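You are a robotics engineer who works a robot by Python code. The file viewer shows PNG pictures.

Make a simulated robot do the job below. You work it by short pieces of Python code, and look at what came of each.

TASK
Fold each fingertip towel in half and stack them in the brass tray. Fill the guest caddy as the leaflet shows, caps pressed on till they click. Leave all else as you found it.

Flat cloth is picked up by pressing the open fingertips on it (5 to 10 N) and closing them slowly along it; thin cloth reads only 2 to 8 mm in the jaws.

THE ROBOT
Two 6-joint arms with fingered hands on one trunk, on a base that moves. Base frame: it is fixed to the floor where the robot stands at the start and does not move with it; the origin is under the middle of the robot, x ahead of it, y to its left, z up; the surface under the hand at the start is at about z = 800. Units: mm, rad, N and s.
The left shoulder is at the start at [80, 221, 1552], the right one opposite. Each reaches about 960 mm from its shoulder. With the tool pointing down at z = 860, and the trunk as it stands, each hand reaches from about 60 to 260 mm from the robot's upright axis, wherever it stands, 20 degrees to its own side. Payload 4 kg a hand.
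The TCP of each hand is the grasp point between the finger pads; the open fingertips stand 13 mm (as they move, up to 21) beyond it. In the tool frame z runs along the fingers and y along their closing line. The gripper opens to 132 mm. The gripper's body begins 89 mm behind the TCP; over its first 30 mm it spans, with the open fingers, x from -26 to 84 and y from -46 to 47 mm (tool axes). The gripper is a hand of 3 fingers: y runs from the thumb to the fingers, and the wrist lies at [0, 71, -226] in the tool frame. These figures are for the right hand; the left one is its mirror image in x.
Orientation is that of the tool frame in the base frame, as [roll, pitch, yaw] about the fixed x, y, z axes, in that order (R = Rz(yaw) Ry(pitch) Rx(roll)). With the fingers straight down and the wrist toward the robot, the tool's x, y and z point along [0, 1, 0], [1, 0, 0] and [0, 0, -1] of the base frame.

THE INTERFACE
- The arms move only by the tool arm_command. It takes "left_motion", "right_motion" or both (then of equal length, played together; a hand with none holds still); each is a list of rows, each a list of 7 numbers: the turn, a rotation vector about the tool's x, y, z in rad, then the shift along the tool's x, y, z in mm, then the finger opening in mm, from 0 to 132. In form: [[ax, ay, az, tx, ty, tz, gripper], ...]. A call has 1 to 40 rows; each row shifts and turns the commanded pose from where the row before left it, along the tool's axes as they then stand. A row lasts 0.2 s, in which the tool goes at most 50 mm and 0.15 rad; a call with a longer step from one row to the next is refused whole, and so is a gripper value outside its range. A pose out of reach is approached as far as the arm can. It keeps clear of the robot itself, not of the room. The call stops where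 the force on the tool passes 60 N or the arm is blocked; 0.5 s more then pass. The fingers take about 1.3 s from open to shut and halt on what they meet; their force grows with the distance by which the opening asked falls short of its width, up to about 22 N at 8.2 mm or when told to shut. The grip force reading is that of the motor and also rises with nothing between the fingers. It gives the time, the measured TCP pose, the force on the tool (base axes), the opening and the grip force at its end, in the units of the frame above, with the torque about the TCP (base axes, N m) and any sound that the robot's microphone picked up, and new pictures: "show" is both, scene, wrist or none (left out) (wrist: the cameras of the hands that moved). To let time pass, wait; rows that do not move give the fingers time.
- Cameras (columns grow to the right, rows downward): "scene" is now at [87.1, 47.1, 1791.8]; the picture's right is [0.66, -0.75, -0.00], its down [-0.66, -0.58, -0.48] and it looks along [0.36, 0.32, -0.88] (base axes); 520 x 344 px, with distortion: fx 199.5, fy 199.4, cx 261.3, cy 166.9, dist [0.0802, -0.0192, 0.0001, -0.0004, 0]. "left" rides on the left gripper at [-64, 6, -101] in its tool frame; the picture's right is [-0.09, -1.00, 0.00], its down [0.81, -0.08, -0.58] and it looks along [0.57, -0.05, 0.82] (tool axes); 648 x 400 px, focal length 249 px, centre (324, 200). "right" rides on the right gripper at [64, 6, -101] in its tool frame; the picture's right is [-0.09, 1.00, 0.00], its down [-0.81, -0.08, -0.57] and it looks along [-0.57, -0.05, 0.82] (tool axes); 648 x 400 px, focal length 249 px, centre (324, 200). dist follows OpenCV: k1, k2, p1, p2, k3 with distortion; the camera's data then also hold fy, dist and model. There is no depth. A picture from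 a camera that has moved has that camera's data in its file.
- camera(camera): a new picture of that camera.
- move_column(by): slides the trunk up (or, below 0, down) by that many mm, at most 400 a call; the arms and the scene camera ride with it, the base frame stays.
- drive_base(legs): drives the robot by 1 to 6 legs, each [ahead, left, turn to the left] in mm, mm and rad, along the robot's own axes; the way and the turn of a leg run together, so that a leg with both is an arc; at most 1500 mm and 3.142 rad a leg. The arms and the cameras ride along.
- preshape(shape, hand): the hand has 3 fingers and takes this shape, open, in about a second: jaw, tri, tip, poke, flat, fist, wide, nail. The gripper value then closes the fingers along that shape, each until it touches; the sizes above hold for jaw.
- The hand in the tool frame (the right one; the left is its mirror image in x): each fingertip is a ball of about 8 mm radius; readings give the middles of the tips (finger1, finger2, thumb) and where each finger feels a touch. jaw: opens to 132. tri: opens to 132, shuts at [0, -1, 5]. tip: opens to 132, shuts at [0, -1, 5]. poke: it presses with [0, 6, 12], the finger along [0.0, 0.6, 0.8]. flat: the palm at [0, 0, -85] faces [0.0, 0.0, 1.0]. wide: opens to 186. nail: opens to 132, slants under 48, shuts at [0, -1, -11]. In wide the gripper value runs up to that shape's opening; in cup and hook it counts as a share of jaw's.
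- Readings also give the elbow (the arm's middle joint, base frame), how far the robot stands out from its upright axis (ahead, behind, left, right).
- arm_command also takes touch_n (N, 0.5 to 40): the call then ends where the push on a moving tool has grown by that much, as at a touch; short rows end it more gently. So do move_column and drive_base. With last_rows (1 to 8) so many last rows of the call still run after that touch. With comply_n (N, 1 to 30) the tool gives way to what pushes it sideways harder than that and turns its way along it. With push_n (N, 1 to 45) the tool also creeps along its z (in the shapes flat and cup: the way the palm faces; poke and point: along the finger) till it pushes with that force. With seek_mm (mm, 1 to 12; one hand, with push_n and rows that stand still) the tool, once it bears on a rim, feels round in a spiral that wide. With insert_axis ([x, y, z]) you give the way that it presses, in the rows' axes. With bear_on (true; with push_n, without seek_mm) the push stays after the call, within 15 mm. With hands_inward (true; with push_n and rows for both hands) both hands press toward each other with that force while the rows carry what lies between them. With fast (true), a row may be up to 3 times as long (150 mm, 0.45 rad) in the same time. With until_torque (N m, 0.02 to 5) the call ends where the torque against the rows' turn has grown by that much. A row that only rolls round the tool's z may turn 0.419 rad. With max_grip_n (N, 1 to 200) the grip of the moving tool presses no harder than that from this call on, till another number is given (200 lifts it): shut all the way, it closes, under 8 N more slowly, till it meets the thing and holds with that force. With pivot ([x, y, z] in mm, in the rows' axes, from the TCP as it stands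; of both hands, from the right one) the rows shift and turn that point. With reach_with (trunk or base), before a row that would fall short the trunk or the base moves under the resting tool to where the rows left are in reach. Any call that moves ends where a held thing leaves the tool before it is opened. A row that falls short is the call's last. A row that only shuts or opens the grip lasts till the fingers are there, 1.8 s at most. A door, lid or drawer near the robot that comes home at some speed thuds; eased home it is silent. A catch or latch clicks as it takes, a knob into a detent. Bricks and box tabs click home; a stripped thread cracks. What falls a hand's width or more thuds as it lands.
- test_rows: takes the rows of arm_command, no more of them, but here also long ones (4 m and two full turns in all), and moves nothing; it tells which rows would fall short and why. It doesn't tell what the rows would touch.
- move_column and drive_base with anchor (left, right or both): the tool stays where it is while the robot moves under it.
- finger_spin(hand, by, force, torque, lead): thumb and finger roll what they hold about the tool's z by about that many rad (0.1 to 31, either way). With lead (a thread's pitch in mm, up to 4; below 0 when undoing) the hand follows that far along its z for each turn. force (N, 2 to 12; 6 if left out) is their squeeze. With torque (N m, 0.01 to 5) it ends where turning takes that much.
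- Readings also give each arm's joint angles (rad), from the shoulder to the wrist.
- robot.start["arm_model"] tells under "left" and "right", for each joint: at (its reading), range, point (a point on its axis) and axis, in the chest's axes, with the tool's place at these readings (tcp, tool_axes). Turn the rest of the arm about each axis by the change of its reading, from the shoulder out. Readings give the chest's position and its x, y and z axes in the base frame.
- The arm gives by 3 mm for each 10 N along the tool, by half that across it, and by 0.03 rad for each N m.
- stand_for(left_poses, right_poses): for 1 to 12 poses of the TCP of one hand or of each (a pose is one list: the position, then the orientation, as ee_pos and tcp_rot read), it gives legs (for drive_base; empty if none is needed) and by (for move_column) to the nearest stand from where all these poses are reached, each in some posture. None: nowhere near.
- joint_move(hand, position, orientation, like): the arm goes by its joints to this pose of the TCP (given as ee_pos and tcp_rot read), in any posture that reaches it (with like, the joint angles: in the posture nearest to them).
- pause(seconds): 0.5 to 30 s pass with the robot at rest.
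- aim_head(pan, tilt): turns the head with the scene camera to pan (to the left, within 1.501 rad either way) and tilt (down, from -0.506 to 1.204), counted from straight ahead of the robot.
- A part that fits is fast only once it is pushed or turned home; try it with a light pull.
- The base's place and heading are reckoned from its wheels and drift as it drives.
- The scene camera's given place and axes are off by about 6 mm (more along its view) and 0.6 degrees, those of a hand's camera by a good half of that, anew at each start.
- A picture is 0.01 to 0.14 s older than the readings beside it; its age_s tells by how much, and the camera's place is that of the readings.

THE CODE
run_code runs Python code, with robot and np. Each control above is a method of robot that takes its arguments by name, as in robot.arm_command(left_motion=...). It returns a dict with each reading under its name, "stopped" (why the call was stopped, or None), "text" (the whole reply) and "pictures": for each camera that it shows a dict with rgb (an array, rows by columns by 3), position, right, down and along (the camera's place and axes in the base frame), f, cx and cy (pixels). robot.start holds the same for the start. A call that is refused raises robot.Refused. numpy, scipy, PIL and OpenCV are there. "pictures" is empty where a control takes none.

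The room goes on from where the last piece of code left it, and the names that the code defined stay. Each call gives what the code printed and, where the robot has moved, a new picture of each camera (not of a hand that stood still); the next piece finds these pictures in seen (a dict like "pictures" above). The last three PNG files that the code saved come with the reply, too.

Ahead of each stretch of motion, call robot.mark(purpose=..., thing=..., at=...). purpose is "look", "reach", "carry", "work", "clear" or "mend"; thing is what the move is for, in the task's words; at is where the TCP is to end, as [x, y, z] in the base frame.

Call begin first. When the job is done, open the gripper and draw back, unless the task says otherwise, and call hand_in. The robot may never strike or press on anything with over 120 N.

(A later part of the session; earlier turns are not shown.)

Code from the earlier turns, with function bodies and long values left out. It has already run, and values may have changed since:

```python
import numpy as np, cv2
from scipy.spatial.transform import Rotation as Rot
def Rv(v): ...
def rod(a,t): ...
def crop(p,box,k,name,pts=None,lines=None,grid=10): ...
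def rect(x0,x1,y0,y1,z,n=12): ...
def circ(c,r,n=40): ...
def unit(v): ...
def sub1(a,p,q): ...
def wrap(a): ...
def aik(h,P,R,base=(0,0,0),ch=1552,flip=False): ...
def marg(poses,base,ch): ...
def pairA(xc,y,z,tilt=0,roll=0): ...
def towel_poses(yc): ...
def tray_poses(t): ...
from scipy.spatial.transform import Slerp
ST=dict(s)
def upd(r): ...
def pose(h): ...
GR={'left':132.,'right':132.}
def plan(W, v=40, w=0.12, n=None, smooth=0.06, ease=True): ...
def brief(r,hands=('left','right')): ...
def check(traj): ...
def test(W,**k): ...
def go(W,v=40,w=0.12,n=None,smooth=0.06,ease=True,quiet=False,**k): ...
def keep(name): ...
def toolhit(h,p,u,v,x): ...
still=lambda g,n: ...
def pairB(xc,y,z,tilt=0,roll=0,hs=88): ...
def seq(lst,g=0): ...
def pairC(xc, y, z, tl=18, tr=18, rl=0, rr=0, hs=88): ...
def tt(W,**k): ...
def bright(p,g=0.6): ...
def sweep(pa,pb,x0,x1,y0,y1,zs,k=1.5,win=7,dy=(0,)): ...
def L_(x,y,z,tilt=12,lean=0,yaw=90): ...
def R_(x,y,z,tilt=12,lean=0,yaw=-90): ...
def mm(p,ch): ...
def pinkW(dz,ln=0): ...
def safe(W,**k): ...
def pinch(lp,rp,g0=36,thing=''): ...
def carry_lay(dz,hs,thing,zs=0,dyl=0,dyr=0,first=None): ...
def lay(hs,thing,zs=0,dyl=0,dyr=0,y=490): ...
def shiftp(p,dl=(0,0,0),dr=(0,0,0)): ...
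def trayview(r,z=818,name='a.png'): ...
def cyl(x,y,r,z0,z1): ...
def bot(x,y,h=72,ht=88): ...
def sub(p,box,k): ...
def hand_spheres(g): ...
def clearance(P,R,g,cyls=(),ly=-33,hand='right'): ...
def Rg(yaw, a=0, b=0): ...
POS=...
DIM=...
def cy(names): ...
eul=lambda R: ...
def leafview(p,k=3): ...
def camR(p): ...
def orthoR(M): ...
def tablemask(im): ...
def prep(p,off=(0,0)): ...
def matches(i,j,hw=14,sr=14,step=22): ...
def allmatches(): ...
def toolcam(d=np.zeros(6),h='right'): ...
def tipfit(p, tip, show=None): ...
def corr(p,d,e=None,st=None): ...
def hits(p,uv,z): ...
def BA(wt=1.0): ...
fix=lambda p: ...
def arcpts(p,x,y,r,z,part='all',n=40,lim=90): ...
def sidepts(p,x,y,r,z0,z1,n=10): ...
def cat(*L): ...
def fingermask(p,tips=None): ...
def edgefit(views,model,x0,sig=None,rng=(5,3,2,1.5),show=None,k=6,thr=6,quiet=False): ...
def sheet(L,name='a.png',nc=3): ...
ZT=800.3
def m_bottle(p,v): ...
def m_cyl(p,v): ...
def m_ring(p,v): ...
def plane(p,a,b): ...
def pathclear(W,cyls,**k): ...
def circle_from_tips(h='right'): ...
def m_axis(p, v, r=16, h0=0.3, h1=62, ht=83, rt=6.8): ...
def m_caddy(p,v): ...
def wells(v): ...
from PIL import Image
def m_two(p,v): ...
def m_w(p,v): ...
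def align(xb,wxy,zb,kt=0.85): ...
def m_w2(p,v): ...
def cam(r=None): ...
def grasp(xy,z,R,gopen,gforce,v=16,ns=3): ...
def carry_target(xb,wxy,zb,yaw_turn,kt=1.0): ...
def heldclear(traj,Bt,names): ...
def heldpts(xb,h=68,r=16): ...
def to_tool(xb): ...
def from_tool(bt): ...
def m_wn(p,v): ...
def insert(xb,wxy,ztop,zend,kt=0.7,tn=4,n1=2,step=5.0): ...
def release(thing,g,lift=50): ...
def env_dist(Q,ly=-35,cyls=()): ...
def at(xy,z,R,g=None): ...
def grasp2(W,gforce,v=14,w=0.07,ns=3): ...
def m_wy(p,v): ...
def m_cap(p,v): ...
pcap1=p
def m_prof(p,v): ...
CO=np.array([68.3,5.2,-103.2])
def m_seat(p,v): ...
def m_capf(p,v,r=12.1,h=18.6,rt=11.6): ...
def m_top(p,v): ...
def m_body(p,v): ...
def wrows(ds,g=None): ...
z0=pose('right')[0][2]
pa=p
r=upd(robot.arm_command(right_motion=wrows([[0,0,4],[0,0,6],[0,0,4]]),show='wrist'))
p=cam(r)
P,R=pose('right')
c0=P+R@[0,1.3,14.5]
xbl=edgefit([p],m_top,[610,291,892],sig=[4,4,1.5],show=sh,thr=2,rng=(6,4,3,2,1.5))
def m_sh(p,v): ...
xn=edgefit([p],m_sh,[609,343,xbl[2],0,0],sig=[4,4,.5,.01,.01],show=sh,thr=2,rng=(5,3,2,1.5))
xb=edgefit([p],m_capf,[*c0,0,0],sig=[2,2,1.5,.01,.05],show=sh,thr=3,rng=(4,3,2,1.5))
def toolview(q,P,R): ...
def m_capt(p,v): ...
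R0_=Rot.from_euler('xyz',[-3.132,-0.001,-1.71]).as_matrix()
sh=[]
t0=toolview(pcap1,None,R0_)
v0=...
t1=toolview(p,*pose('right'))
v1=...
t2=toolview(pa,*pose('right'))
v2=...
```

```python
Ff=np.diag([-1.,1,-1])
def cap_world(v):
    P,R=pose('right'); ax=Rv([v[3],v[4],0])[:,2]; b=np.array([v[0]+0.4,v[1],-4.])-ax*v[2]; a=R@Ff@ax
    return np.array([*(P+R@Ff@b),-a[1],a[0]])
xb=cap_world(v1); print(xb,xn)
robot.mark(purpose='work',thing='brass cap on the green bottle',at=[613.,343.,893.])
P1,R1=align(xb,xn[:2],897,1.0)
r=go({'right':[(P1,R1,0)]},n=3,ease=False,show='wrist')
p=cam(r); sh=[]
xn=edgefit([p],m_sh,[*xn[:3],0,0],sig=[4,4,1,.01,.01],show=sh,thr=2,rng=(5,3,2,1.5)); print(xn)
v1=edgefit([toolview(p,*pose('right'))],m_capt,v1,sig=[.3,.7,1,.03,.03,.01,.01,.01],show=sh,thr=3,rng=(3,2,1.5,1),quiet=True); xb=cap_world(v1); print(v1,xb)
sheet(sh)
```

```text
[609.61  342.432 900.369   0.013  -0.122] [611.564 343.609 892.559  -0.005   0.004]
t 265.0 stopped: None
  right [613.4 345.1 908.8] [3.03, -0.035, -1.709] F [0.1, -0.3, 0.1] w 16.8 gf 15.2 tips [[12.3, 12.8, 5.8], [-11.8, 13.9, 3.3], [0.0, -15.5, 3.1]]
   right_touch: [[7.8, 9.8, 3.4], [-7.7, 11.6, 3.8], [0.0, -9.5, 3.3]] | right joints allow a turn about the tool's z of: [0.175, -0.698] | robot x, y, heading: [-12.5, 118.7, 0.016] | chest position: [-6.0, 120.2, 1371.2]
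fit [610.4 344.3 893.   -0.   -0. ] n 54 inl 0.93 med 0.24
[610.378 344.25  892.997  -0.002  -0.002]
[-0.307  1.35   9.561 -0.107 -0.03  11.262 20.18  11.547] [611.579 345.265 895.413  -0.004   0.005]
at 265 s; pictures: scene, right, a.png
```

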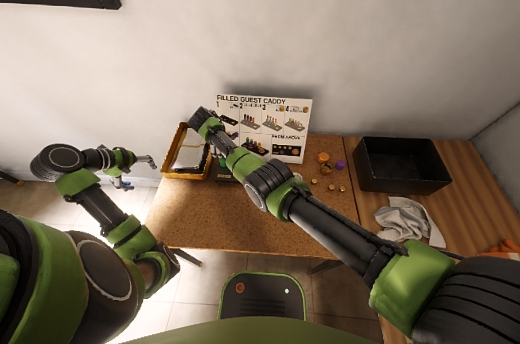

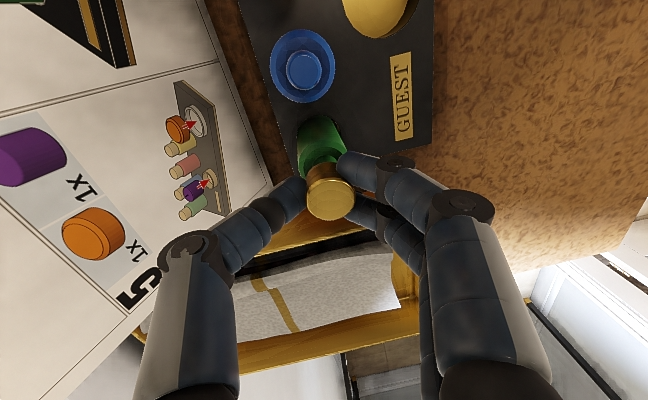

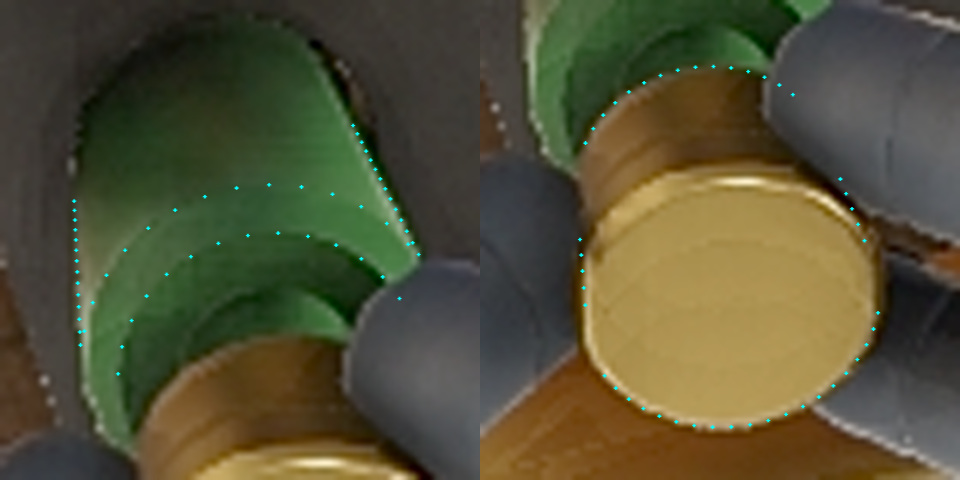

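```python
z0=pose('right')[0][2]
r=upd(robot.arm_command(right_motion=wrows([[-1.3,-1.0,0]]+[[0,0,-2.5]]*9),touch_n=4,show='wrist')); brief(r,['right'])
def look_cap(r,v1,xn):
    p=cam(r); sh=[]
    xn=edgefit([p],m_body,[*xn[:3],0,0],sig=[4,4,1.5,.02,.02],show=sh,thr=2,rng=(5,3,2,1.5),quiet=True); print('bottle',xn)
    v1=edgefit([toolview(p,*pose('right'))],m_capt,v1,sig=[.3,.7,1.5,.05,.05,.01,.01,.01],show=sh,thr=3,rng=(3,2,1.5,1),quiet=True); xb=cap_world(v1); print('cap',v1[:5],xb)
    sh.append(cv2.resize(crop(bright(p),(270,110,390,230),4,None),(480,480)))
    sheet(sh); return p,v1,xn,xb
print('down',z0-pose('right')[0][2]); p,v1,xn,xb=look_cap(r,v1,xn)
```

```text
t 266.8 stopped: stopped in row 7 (right hand): the force on the tool changed by as much as was asked; the commanded pose now lies on the row's line, as far along as the tool got
  right [611.5 344.3 902.7] [3.03, -0.035, -1.709] F [0.6, -0.9, 2.0] w 17.5 gf 21.1 tips [[12.2, 13.1, 4.1], [-11.8, 13.9, 3.3], [0.0, -15.5, 3.1]]
   right_touch: [[8.4, 9.4, 3.4], [-8.2, 10.0, 3.0], [-0.4, -10.0, 2.8]] | right joints allow a turn about the tool's z of: [0.175, -0.698] | robot x, y, heading: [-12.5, 118.7, 0.016] | chest position: [-4.9, 120.0, 1370.5] | stopped in row 7 (right hand): the force on the tool changed by as much as was asked; the commanded pose now lies on the row's line, as far along as the tool got
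down 6.099999999999909
bottle [611.88  346.089 893.6    -0.008   0.004]
cap [-0.276  0.918  9.122 -0.097 -0.025] [610.01  344.406 889.705  -0.008   0.016]
at 267 s; pictures: scene, right, a.png
```

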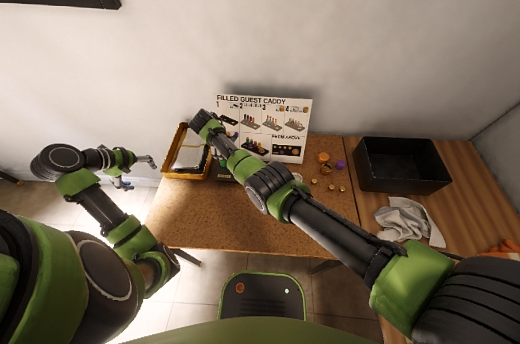

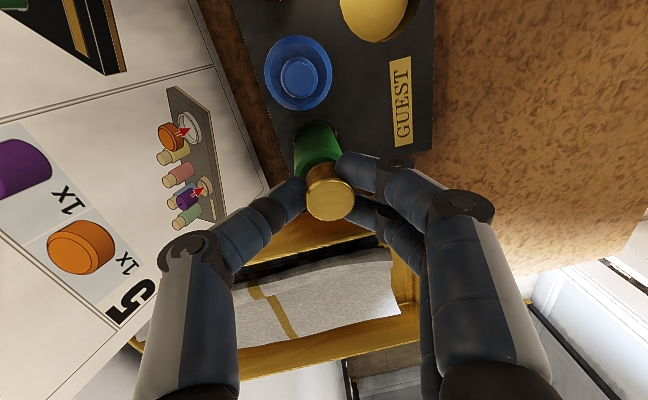

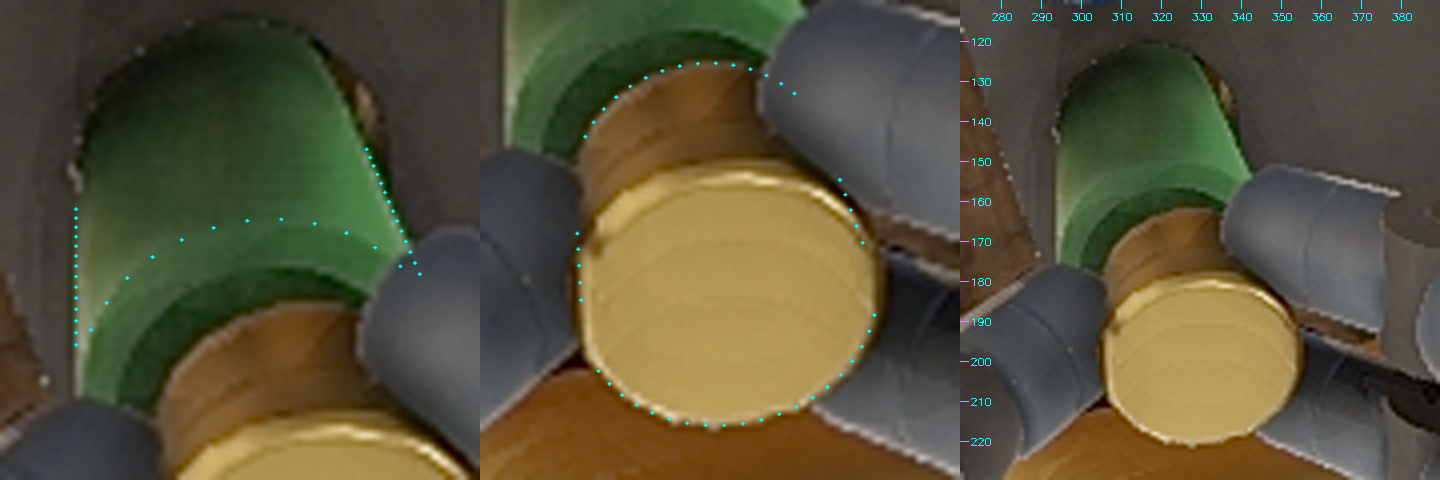

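```python
sh=[]
xbl=edgefit([p],m_top,[610,292,892],sig=[4,4,1.5],show=sh,thr=2,rng=(6,4,3,2,1.5)); print(xbl)
def m_sh2(p,v):
    Rb=Rv([v[3],v[4],0]); q=dict(p); q['position']=Rb.T@(p['position']-v[:3])
    P,T=cat(sidepts(q,0,0,16,-58,-24,14),arcpts(q,0,0,16,-15,'near',28,60),arcpts(q,0,0,12.95,-12,'near',28,70))
    return P@Rb.T+v[:3],T@Rb.T
for s in (0.003,0.03):
    xn=edgefit([p],m_sh2,[611.5,345,xbl[2],0,0],sig=[4,4,.3,s,s],show=sh,thr=2,rng=(4,3,2,1.5)); print(xn)
print(xb); sheet(sh)
L=[circ(xb[0],xb[1],12.1,xb[2]) ] if 0 else None
```

```text
fit [610.2 292.5 891.6] n 45 inl 0.98 med 0.24
[610.162 292.488 891.64 ]
fit [611.7 345.7 894.1  -0.    0. ] n 54 inl 0.94 med 0.23
[611.71  345.731 894.074  -0.      0.   ]
fit [611.7 346.9 891.7  -0.    0. ] n 53 inl 0.92 med 0.24
[611.708 346.869 891.687  -0.028   0.   ]
[610.01  344.406 889.705  -0.008   0.016]
at 267 s; pictures: a.png
```

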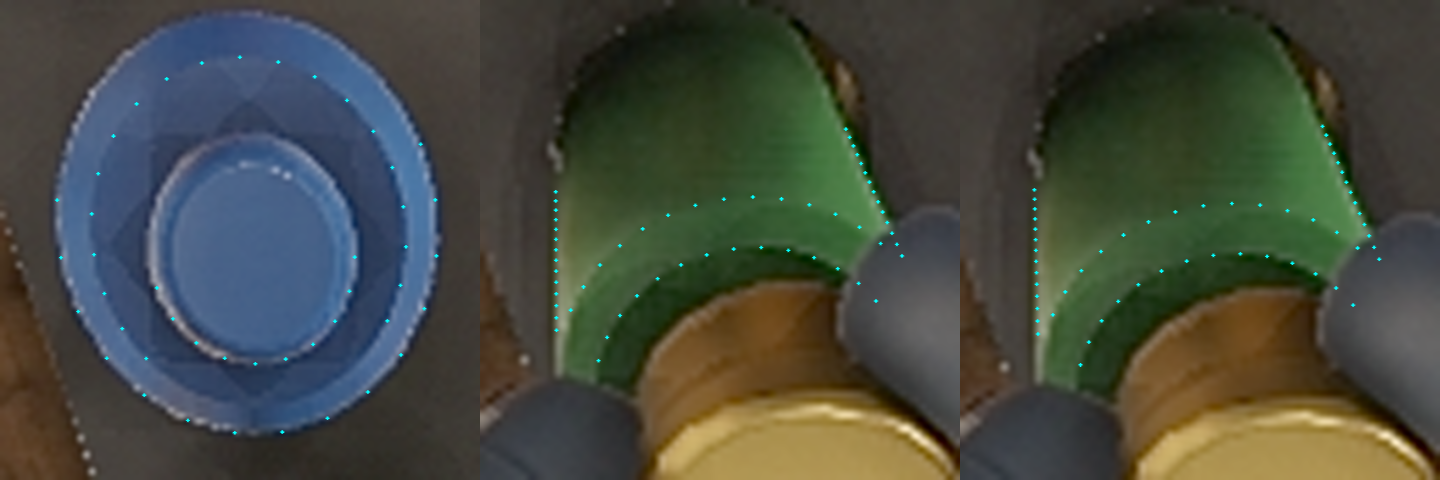

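```python
r=upd(robot.arm_command(right_motion=wrows([[0,0,2.5],[1.2,1.3,0]]),show='wrist')); brief(r,['right'])
def look_cap(r,v1,xn,nb=None):
    p=cam(r); sh=[]
    zt=xn[2]
    if nb is not None:
        xbl=edgefit([p],m_top,[*nb,892],sig=[4,4,1.5],thr=2,rng=(6,4,3,2,1.5),quiet=True); print('next',xbl); zt=xbl[2]
    xn=edgefit([p],m_sh2,[*xn[:2],zt,0,0],sig=[4,4,.5,.015,.015],show=sh,thr=2,rng=(5,3,2,1.5),quiet=True); print('bottle',xn)
    v1=edgefit([toolview(p,*pose('right'))],m_capt,v1,sig=[.3,.7,1.5,.05,.05,.01,.01,.01],show=sh,thr=3,rng=(3,2,1.5,1),quiet=True); xb=cap_world(v1); print('cap',v1[:5],xb)
    print('neck minus cap',xn[:3]-xb[:3])
    sh.append(cv2.resize(crop(bright(p),(270,110,390,230),4,None),(480,480)))
    sheet(sh); return p,v1,xn,xb
p,v1,xn,xb=look_cap(r,v1,xn,(610.2,292))
```

```text
t 267.7 stopped: None
  right [611.8 345.4 905.4] [3.03, -0.035, -1.709] F [-0.3, 0.3, 0.0] w 16.7 gf 15.3 tips [[12.2, 13.1, 4.1], [-11.8, 13.9, 3.3], [0.2, -16.3, 2.5]]
   right_touch: [[7.9, 9.2, 4.2], [-8.3, 10.3, 3.3], [-0.5, -11.2, 2.4]] | right joints allow a turn about the tool's z of: [0.175, -0.698] | robot x, y, heading: [-12.5, 118.7, 0.016] | chest position: [-5.0, 120.1, 1370.5]
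next [609.562 291.952 891.902]
bottle [610.822 345.96  892.037  -0.007   0.003]
cap [-0.273  0.766  9.502 -0.082 -0.023] [610.309 345.483 892.011  -0.008   0.031]
neck minus cap [0.513 0.478 0.026]
at 268 s; pictures: scene, a.png
```

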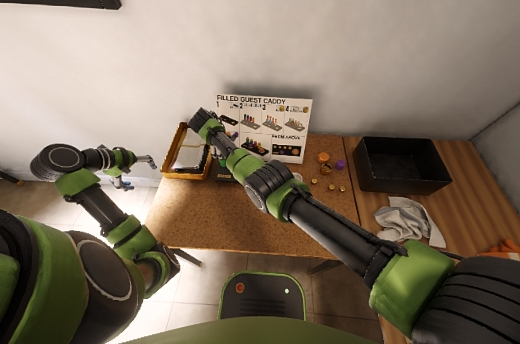

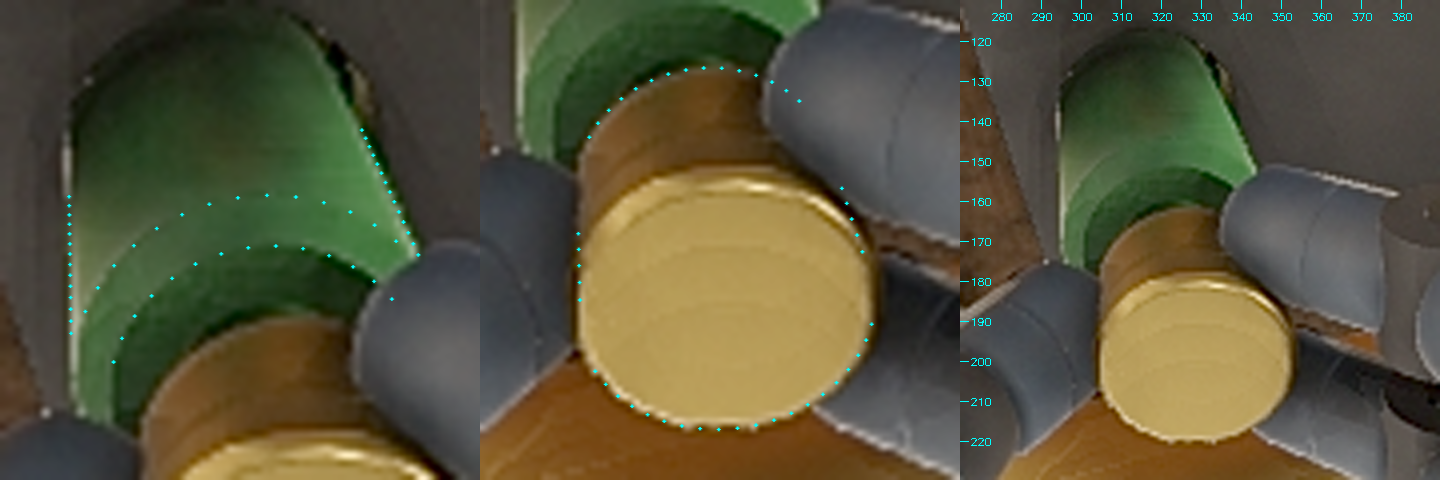

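```python
z0=pose('right')[0][2]
r=upd(robot.arm_command(right_motion=wrows([[0.4,0.4,-1.5]]+[[0,0,-2.5]]*7),touch_n=4,show='wrist')); brief(r,['right'])
print('down',z0-pose('right')[0][2]); p,v1,xn,xb=look_cap(r,v1,xn,(610.2,292))
```

```text
t 269.8 stopped: stopped in row 8 (right hand): the force on the tool changed by as much as was asked; the commanded pose now lies on the row's line, as far along as the tool got
  right [615.4 345.8 893.9] [3.03, -0.033, -1.71] F [0.1, -0.8, 2.3] w 17.2 gf 21.5 tips [[12.2, 13.1, 4.1], [-11.8, 13.9, 3.3], [-0.1, -15.7, 2.8]]
   right_touch: [[8.7, 9.1, 4.7], [-7.8, 10.9, 3.3], [0.0, -11.0, 3.2]] | right joints allow a turn about the tool's z of: [0.0, -0.698] | robot x, y, heading: [-12.5, 118.7, 0.016] | chest position: [-5.2, 119.9, 1370.5] | stopped in row 8 (right hand): the force on the tool changed by as much as was asked; the commanded pose now lies on the row's line, as far along as the tool got
down 11.5
next [611.121 290.834 892.469]
bottle [613.688 346.111 892.681  -0.03    0.015]
cap [-0.325  0.732  9.178 -0.104 -0.027] [614.157 345.866 880.828  -0.005   0.008]
neck minus cap [-0.469  0.245 11.853]
at 270 s; pictures: scene, right, a.png
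```

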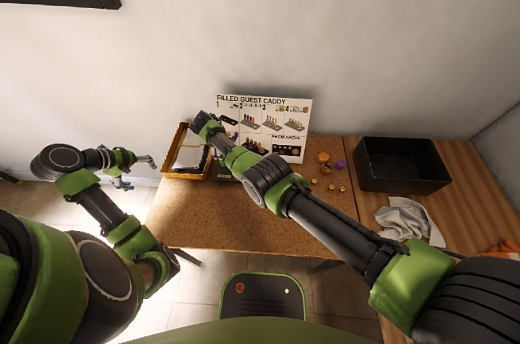

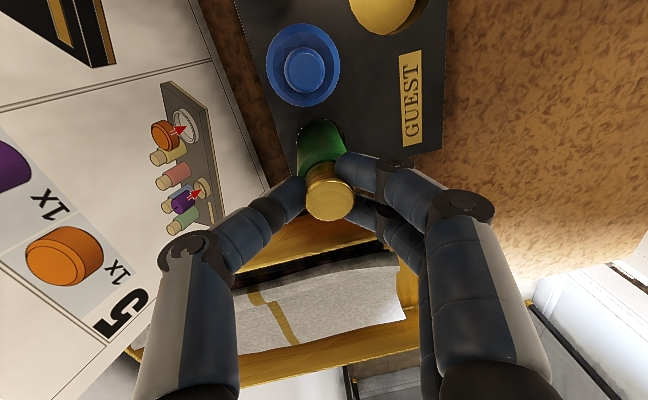

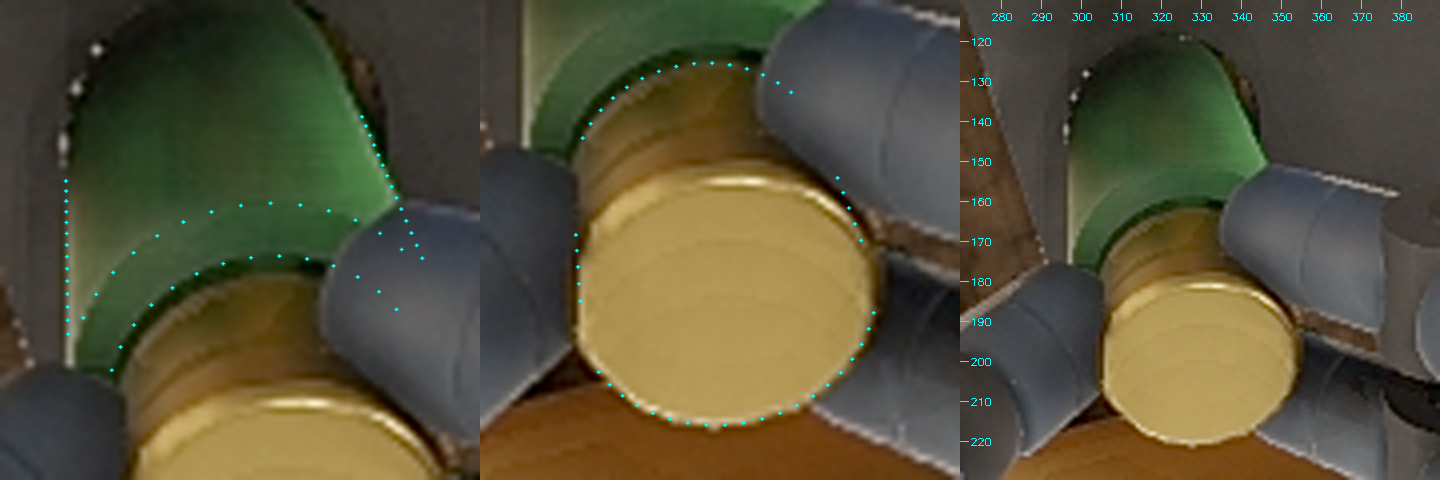

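```python
GP=np.array([0,3.5,4.5])
Rp=Rg(175,0); tgt=np.array([611.8,344.8])
robot.mark(purpose='work',thing='press the brass cap on the green bottle',at=[614.,344.,910.])
r=upd(robot.arm_command(right_motion=still(34,1))); GR['right']=34
P,R=pose('right')
r=go({'right':[(P+[0,0,14],R,34),(at(tgt,917,Rp,GP),Rp,30)]},v=12,w=0.06,quiet=True)
r=upd(robot.arm_command(right_motion=still(0,1),max_grip_n=15,show='wrist')); GR['right']=0; brief(r,['right'])
p=cam(r); sh=[]
xbl=edgefit([p],m_top,[610.2,292,892],sig=[4,4,1.5],thr=2,rng=(6,4,3,2,1.5),show=sh); 
xn=edgefit([p],m_sh2,[*tgt,xbl[2],0,0],sig=[4,4,.5,.005,.005],show=sh,thr=2,rng=(5,3,2,1.5)); print(xn)
sh.append(cv2.resize(crop(bright(p),(270,110,390,230),4,None),(480,480))); sheet(sh)
P,R=pose('right'); cc=circle_from_tips(); print(cc,P+R@[*cc[0],4.5])
```

```text
t 274.4 stopped: None
  right [614.6 344.9 923. ] [3.14, 0.0, -1.66] F [0.4, 0.0, 0.2] w 0.2 gf 14.7 tips [[12.1, 2.9, 4.4], [-11.8, 2.7, 3.6], [-0.2, -1.9, 2.2]]
   left_mean force: [0.1, 0.16, 0.09] | right_mean force: [0.08, 0.13, 0.01] | right joints allow a turn about the tool's z of: [0.524, -0.524] | robot x, y, heading: [-12.5, 118.7, 0.016] | chest position: [-5.1, 120.0, 1370.5]
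fit [610.1 291.9 892.7] n 45 inl 0.98 med 0.24
fit [611.2 345.6 893.   -0.   -0. ] n 54 inl 0.91 med 0.21
[611.183 345.631 892.953  -0.002  -0.001]
(array([ 0.043, 15.638]), np.float64(9.539464737090857)) [599.013 346.251 918.525]
at 274 s; pictures: scene, right, a.png
```

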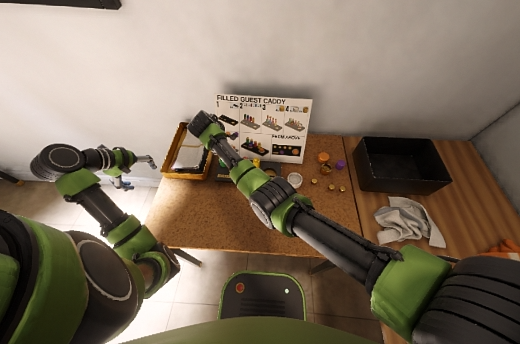

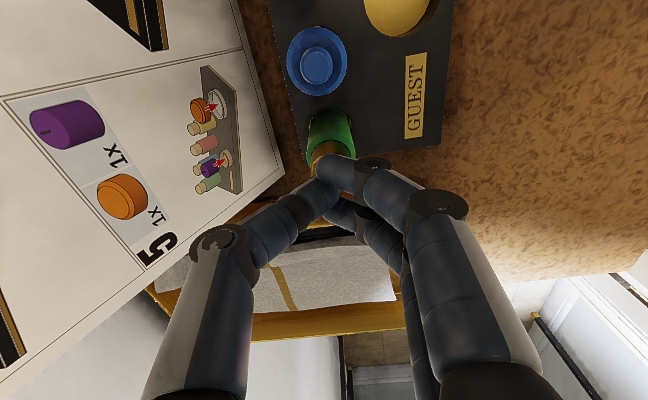

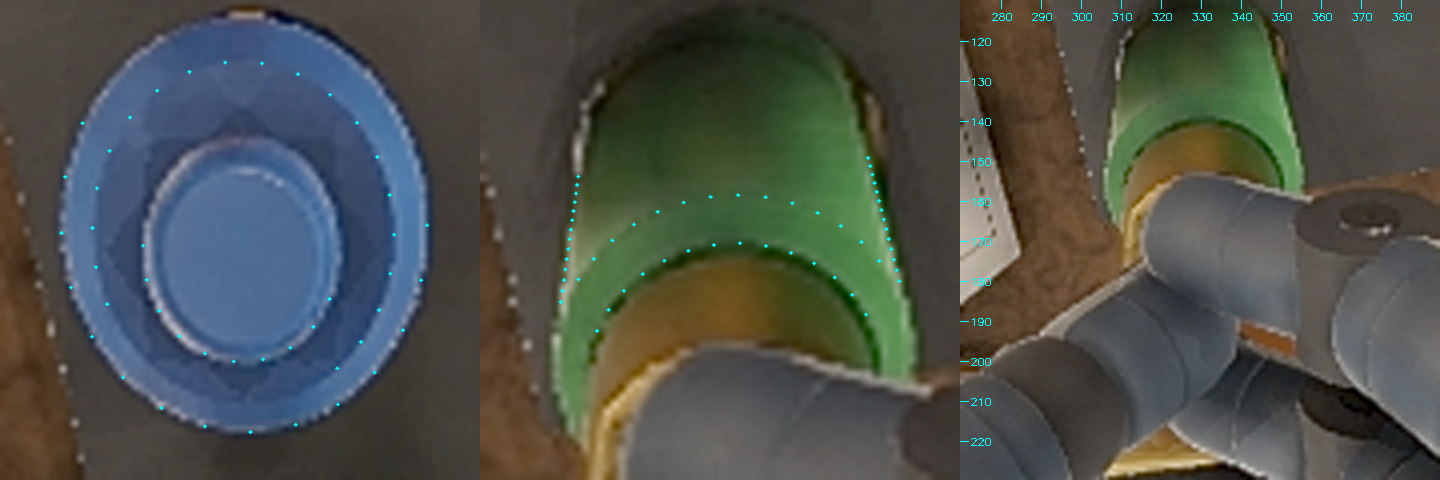

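```python
def sound(r): return [l for l in r['text'].split('\n') if any(w in l.lower() for w in ('sound','click','heard','thud','crack'))]
r=upd(robot.arm_command(right_motion=wrows([[-2,0.5,-4],[0,0,-4]]+[[0,0,-2.5]]*9),touch_n=16,show='wrist')); brief(r,['right']); print(sound(r))
p=cam(r); crop(bright(p),(270,100,390,240),7,'b.png')
```

```text
t 276.6 stopped: stopped in row 9 (right hand): the force on the tool changed by as much as was asked; the commanded pose now lies on the row's line, as far along as the tool got
  right [614.2 345.7 911.8] [3.14, 0.0, -1.662] F [-1.4, 0.5, 2.5] w 0.2 gf 14.9 tips [[12.1, 2.9, 4.4], [-11.8, 2.7, 3.6], [-0.2, -1.9, 2.2]]
   right joints allow a turn about the tool's z of: [0.524, -0.524] | robot x, y, heading: [-12.4, 118.7, 0.016] | chest position: [-5.0, 120.1, 1370.3] | heard: snap | stopped in row 9 (right hand): the force on the tool changed by as much as was asked; the commanded pose now lies on the row's line, as far along as the tool got
['heard: snap']
at 277 s; pictures: scene, right, b.png
```

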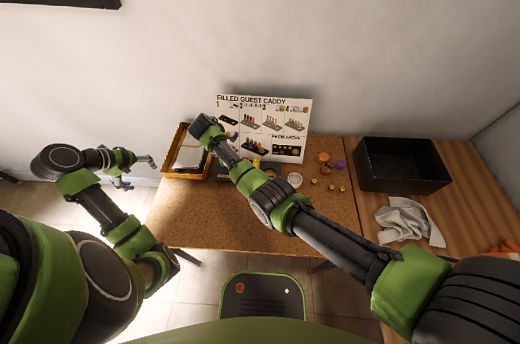

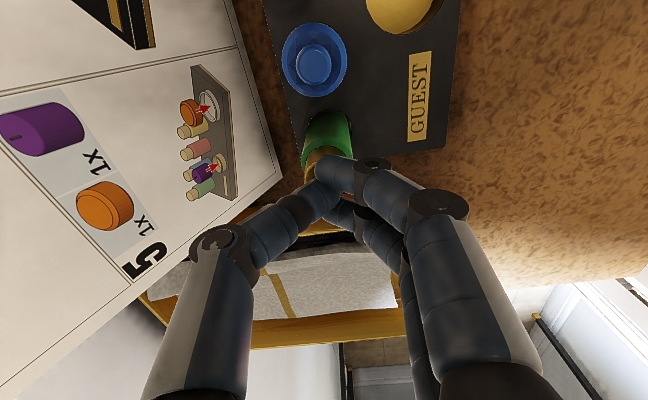

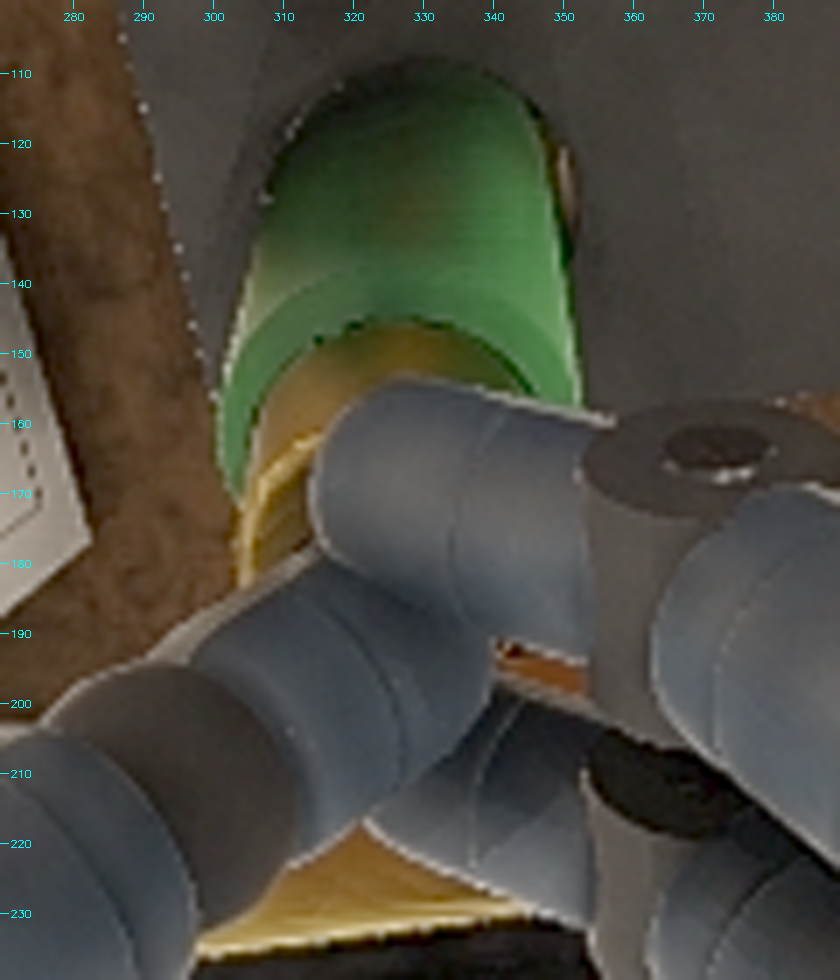

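```python
GC=np.array([0,1.8,4.4])
robot.mark(purpose='work',thing='light pull on the green bottle cap',at=[613.,345.,901.])
P,R=pose('right')
r=upd(robot.arm_command(right_motion=wrows([[0,0,5]],g=0)+still(40,1))); GR['right']=40
r=go({'right':[(at([611,345.3],891.5,Rp,GC),Rp,40)]},v=10,quiet=True)
r=upd(robot.arm_command(right_motion=still(0,3),max_grip_n=10)); GR['right']=0; brief(r,['right']); pa=cam()
r=upd(robot.arm_command(right_motion=wrows([[0,0,3.5]]*2+[[0,0,0]]*3),show='wrist')); brief(r,['right']); p=cam(r)
Image.fromarray(np.hstack([crop(bright(q),(280,90,380,230),6,None) for q in (pa,p)])).save('b.png')
```

```text
t 281.0 stopped: None
  right [613.1 344.3 897.4] [3.14, 0.0, -1.66] F [-0.6, -0.5, -0.1] w 18.5 gf 9.6 tips [[11.8, 15.4, 4.9], [-12.1, 16.6, 5.1], [0.3, -17.0, 3.0]]
   left_mean force: [-0.04, 0.05, 0.07] | right_mean force: [-0.11, 0.08, 0.09] | right_touch: [[7.5, 12.4, 4.2], [-8.5, 11.4, 4.9], [0.3, -10.0, 3.5]] | right joints allow a turn about the tool's z of: [0.349, -0.524] | robot x, y, heading: [-12.5, 118.7, 0.016] | chest position: [-5.1, 120.0, 1370.5]
t 282.1 stopped: None
  right [614.4 345.  903.1] [3.14, 0.0, -1.662] F [-1.3, 0.0, -1.3] w 18.6 gf 10.1 tips [[11.8, 15.4, 4.9], [-12.1, 16.6, 5.1], [0.3, -17.0, 3.0]]
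   left_mean force: [-0.02, -0.1, 0.06] | right_mean force: [0.05, -0.19, -0.4] | right_touch: [[8.4, 12.4, 4.1], [-8.7, 12.1, 5.0], [-0.3, -10.0, 3.9]] | right joints allow a turn about the tool's z of: [0.349, -0.524] | robot x, y, heading: [-12.5, 118.7, 0.016] | chest position: [-5.1, 120.0, 1370.5]
at 282 s; pictures: scene, right, b.png
```

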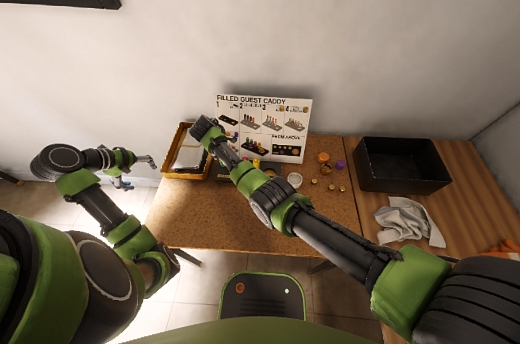

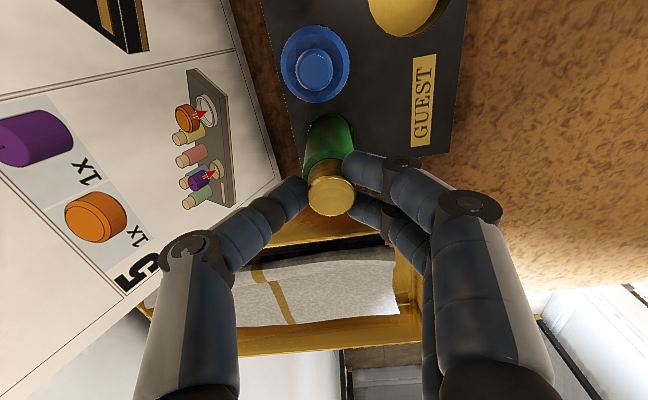

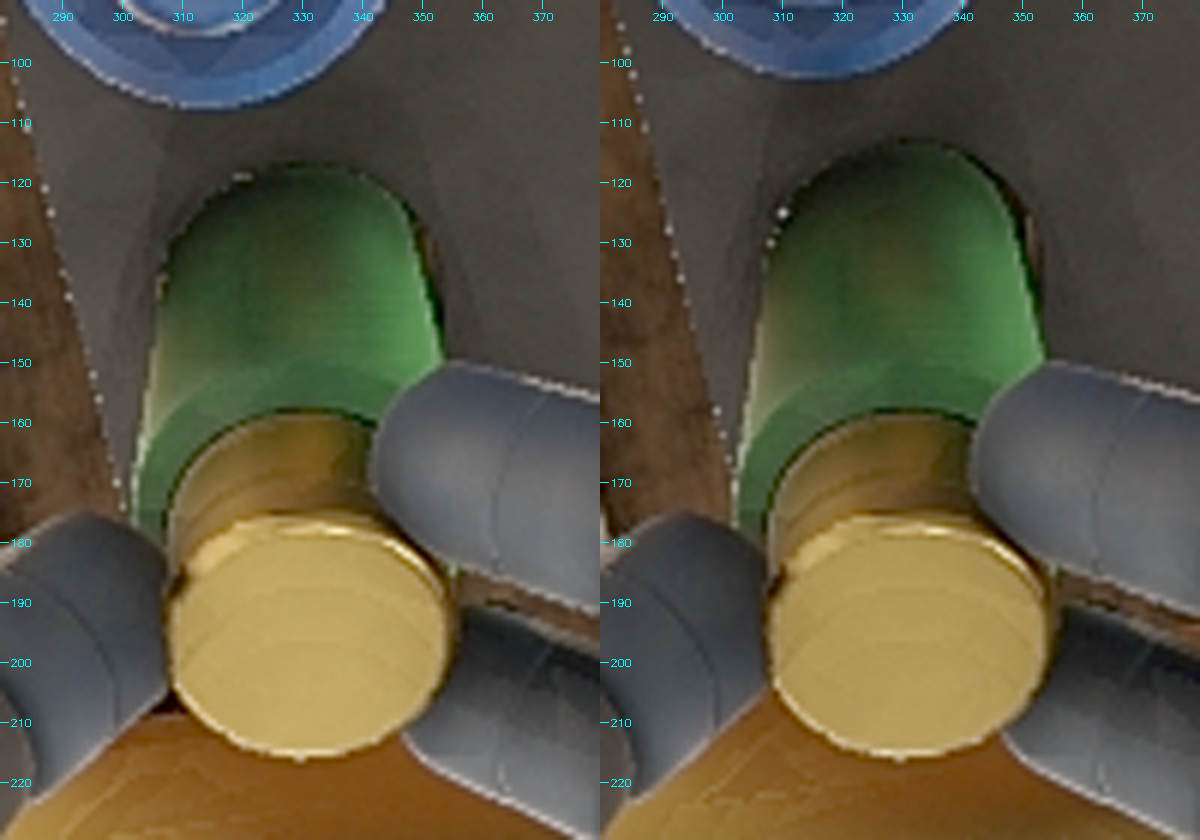

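```python
r=upd(robot.arm_command(right_motion=wrows([[0,0,-3.8]]*2))); print(ST['right_wrist_force'])
DIM['green']=(16,900); POS.pop('c1')
P,R=pose('right'); Rc=Rg(152,0)
GR['right']=38
W={'right':[(P+[0,0,32],R,40),(np.array([590,200,935]),Rg(168,0),44),(np.array([562,-10,900]),Rg(156,0),46),(at(POS['c2'],846,Rc,GC),Rc,46)]}
c=pathclear(W,cy([n for n in POS]),v=45); t_=tt(W,v=45); print(c, t_); GR['right']=0
assert min(c[3:])>14 and t_==['every row is in reach']
release('brass cap',38,32)
robot.mark(purpose='reach',thing='second brass cap',at=[556.,-82.,816.])
r=safe(W,v=45,show='wrist')
p=cam(r); sh=[]
xs=edgefit([p],m_cap,[*POS['c2'],12,18.8,11.5],sig=[6,6,.3,.7,.3],show=sh); sheet(sh)
```

```text
[0.0, -0.8, 2.3]
[3, 16, 28, 28, 29, 30, 58, 75, 62, 52, 30, 25, 25] ['every row is in reach']
released; F [-0.9, 0.8, 0.0] w 39.4 []
t 288.2 stopped: None
  right [560.5 -82.8 848.9] [-3.139, -0.002, -2.051] F [0.3, -0.6, -0.6] w 46.2 gf 0.1 tips [[12.1, 29.7, 5.0], [-11.5, 29.6, 5.2], [0.0, -31.2, 3.8]]
   right joints allow a turn about the tool's z of: [1.222, -0.349] | robot x, y, heading: [-12.5, 118.7, 0.016] | chest position: [-5.8, 118.7, 1369.8]
fit [556.9 -82.   12.1  19.2  11.5] n 52 inl 0.87 med 0.27
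at 288 s; pictures: scene, right, a.png
```

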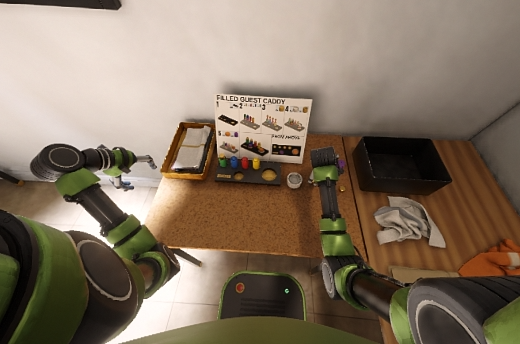

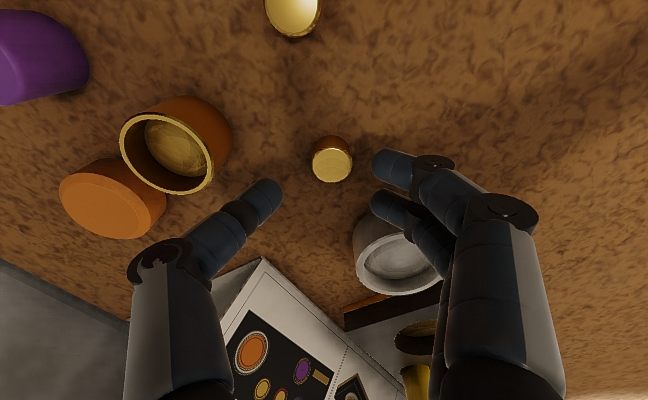

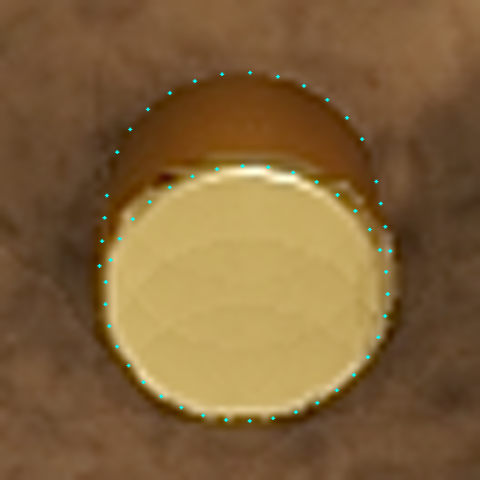

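```python
pC2=p
def pick_cap(name,xs,Rc):
    POS[name]=tuple(xs[:2])
    W={'right':[(at(xs[:2],830,Rc,GC),Rc,43),(at(xs[:2],812,Rc,GC),Rc,40)]}
    c=pathclear(W,cy([n for n in POS if n!=name]),v=12,w=0.07); print(c); assert min(c)>7
    r=grasp2(W,15,v=12); p=cam(r); sh=[]; P,R=pose('right')
    v=edgefit([toolview(p,P,R)],m_capt,[-0.5,1.6,P[2]-4-ZT,0,0,*v0[5:]],sig=[1,1.5,1,.01,.01,.01,.01,.01],show=sh,thr=3,rng=(6,4,3,2,1.5,1),quiet=True); print(v,cap_world(v)); sheet(sh)
    POS.pop(name); return p,v
p,v1=pick_cap('c2',xs,Rc)
def carry_cap(v1,bxy,turn,label,vias,zb=905):
    xg=cap_world(v1); xg[3:]=0
    P,R=pose('right'); P1,R1=carry_target(xg,bxy,zb,turn)
    Rm=Slerp([0,1],Rot.from_matrix([R,R1]))([0.15,0.55,0.95]).as_matrix()
    W={'right':[(P+[0,0,36],R,0),(np.array(vias[0],float),Rm[0],0),(np.array(vias[1],float),Rm[1],0),(P1+[0,-28,17],Rm[2],0),(P1,R1,0)]}
    rows,traj=plan(W,v=42); names=list(POS)
    c1_=[round(clearance(P_,R_,18,cy(names),-30)) for P_,R_,g in traj['right']]; c2_=heldclear(traj,heldpts(xg,h=12,r=12),names); print(c1_,c2_)
    assert min(c1_+c2_)>6
    robot.mark(purpose='carry',thing=label,at=[float(bxy[0]+2),float(bxy[1]),896.])
    return safe(W,v=42,show='wrist')
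r=carry_cap(v1,(610,291.5),22,'brass cap for the blue bottle',[(562,-30,895),(592,130,936)])
p,v1,xn,xb=look_cap(r,v1,[610,291.5,892],(610.5,241))
```

```text
[24, 22, 19, 17, 16]
t 291.2 stopped: None
  right [557.6 -81.9 817.4] [3.139, 0.005, -2.058] F [0.0, -0.6, 0.0] w 16.7 gf 15.2 tips [[12.4, 16.9, 4.5], [-12.0, 17.2, 5.2], [0.2, -15.6, 4.2]]
   left_mean force: [-0.04, 0.2, 0.17] | right_mean force: [0.16, 0.13, 0.28] | right_touch: [[7.9, 12.0, 3.8], [-8.5, 12.6, 5.2], [0.4, -10.3, 4.2]] | right joints allow a turn about the tool's z of: [1.396, -0.349] | robot x, y, heading: [-12.5, 118.7, 0.016] | chest position: [-5.8, 118.7, 1369.8]
circle (array([0.027, 3.005]), np.float64(10.605472179961865))
[-0.748  3.086 14.248 -0.     0.002 11.262 20.18  11.547] [554.701 -80.688 799.158   0.004   0.001]
[26, 27, 36, 54, 64, 75, 65, 41, 33, 35, 33, 23, 19] [43, 36, 30, 42, 53, 66, 69, 38, 21, 24, 21, 11, 7]
t 294.2 stopped: None
  right [614.7 293.7 919.5] [3.139, -0.001, -1.678] F [0.3, 0.1, 0.3] w 16.2 gf 14.7 tips [[11.9, 15.6, 5.2], [-12.0, 17.2, 5.2], [0.2, -15.6, 4.2]]
   right_touch: [[7.4, 12.2, 3.3], [-7.9, 13.3, 5.1], [-0.2, -10.1, 3.9]] | right joints allow a turn about the tool's z of: [0.873, -0.524] | robot x, y, heading: [-12.5, 118.7, 0.016] | chest position: [-5.0, 120.4, 1370.2]
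next [609.704 241.057 891.697]
bottle [609.685 291.525 891.702  -0.029  -0.005]
cap [-0.733  3.14  14.487 -0.046  0.055] [612.066 292.826 901.058  -0.06   -0.037]
neck minus cap [-2.381 -1.301 -9.356]
at 294 s; pictures: scene, right, a.png
```

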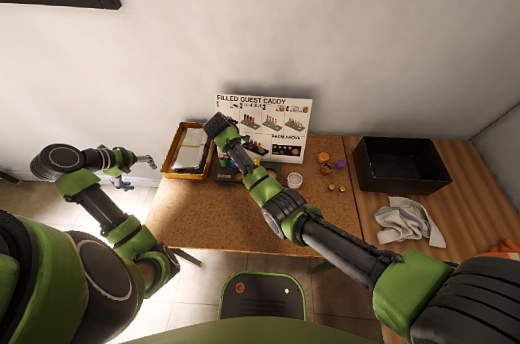

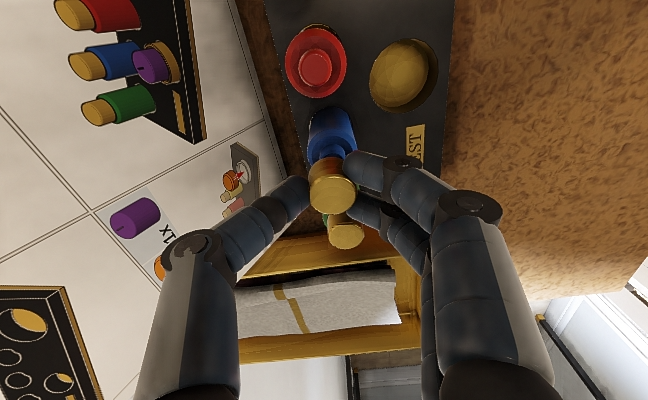

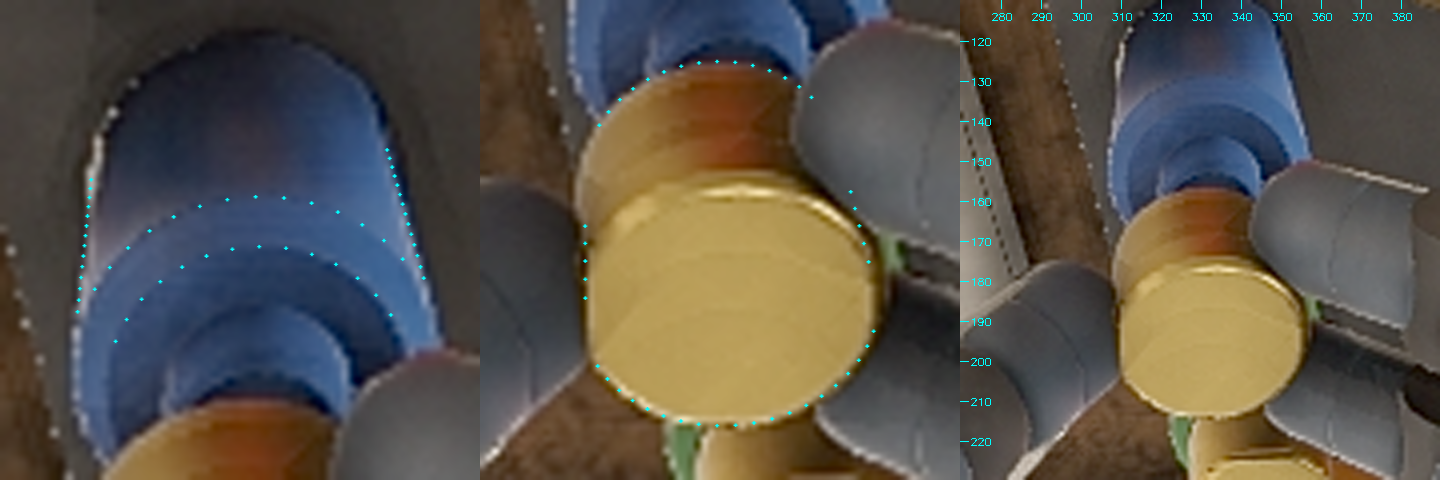

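```python
robot.mark(purpose='work',thing='brass cap on the blue bottle',at=[612.,292.,898.])
P1,R1=align(xb,xn[:2]+[0.3,0.1],xn[2]+3,0.7)
r=go({'right':[(P1,R1,0)]},n=2,ease=False,show='wrist')
p,v1,xn,xb=look_cap(r,v1,xn,(610,241))
```

```text
t 295.2 stopped: None
  right [612.9 289.3 913.3] [3.111, 0.044, -1.678] F [-0.1, 0.0, -0.3] w 16.2 gf 15.3 tips [[11.9, 15.6, 5.2], [-12.0, 17.2, 5.2], [0.2, -15.6, 4.2]]
   right_touch: [[8.5, 11.9, 4.3], [-8.1, 12.8, 5.2], [-0.7, -10.2, 4.3]] | right joints allow a turn about the tool's z of: [1.047, -0.524] | robot x, y, heading: [-12.5, 118.7, 0.016] | chest position: [-5.1, 120.3, 1370.2]
next [609.24  239.587 891.342]
bottle [609.519 289.719 891.443  -0.003   0.002]
cap [-0.703  3.014 14.539 -0.068  0.058] [610.284 289.249 894.857  -0.018  -0.035]
neck minus cap [-0.765  0.47  -3.414]
at 295 s; pictures: scene, right, a.png
```

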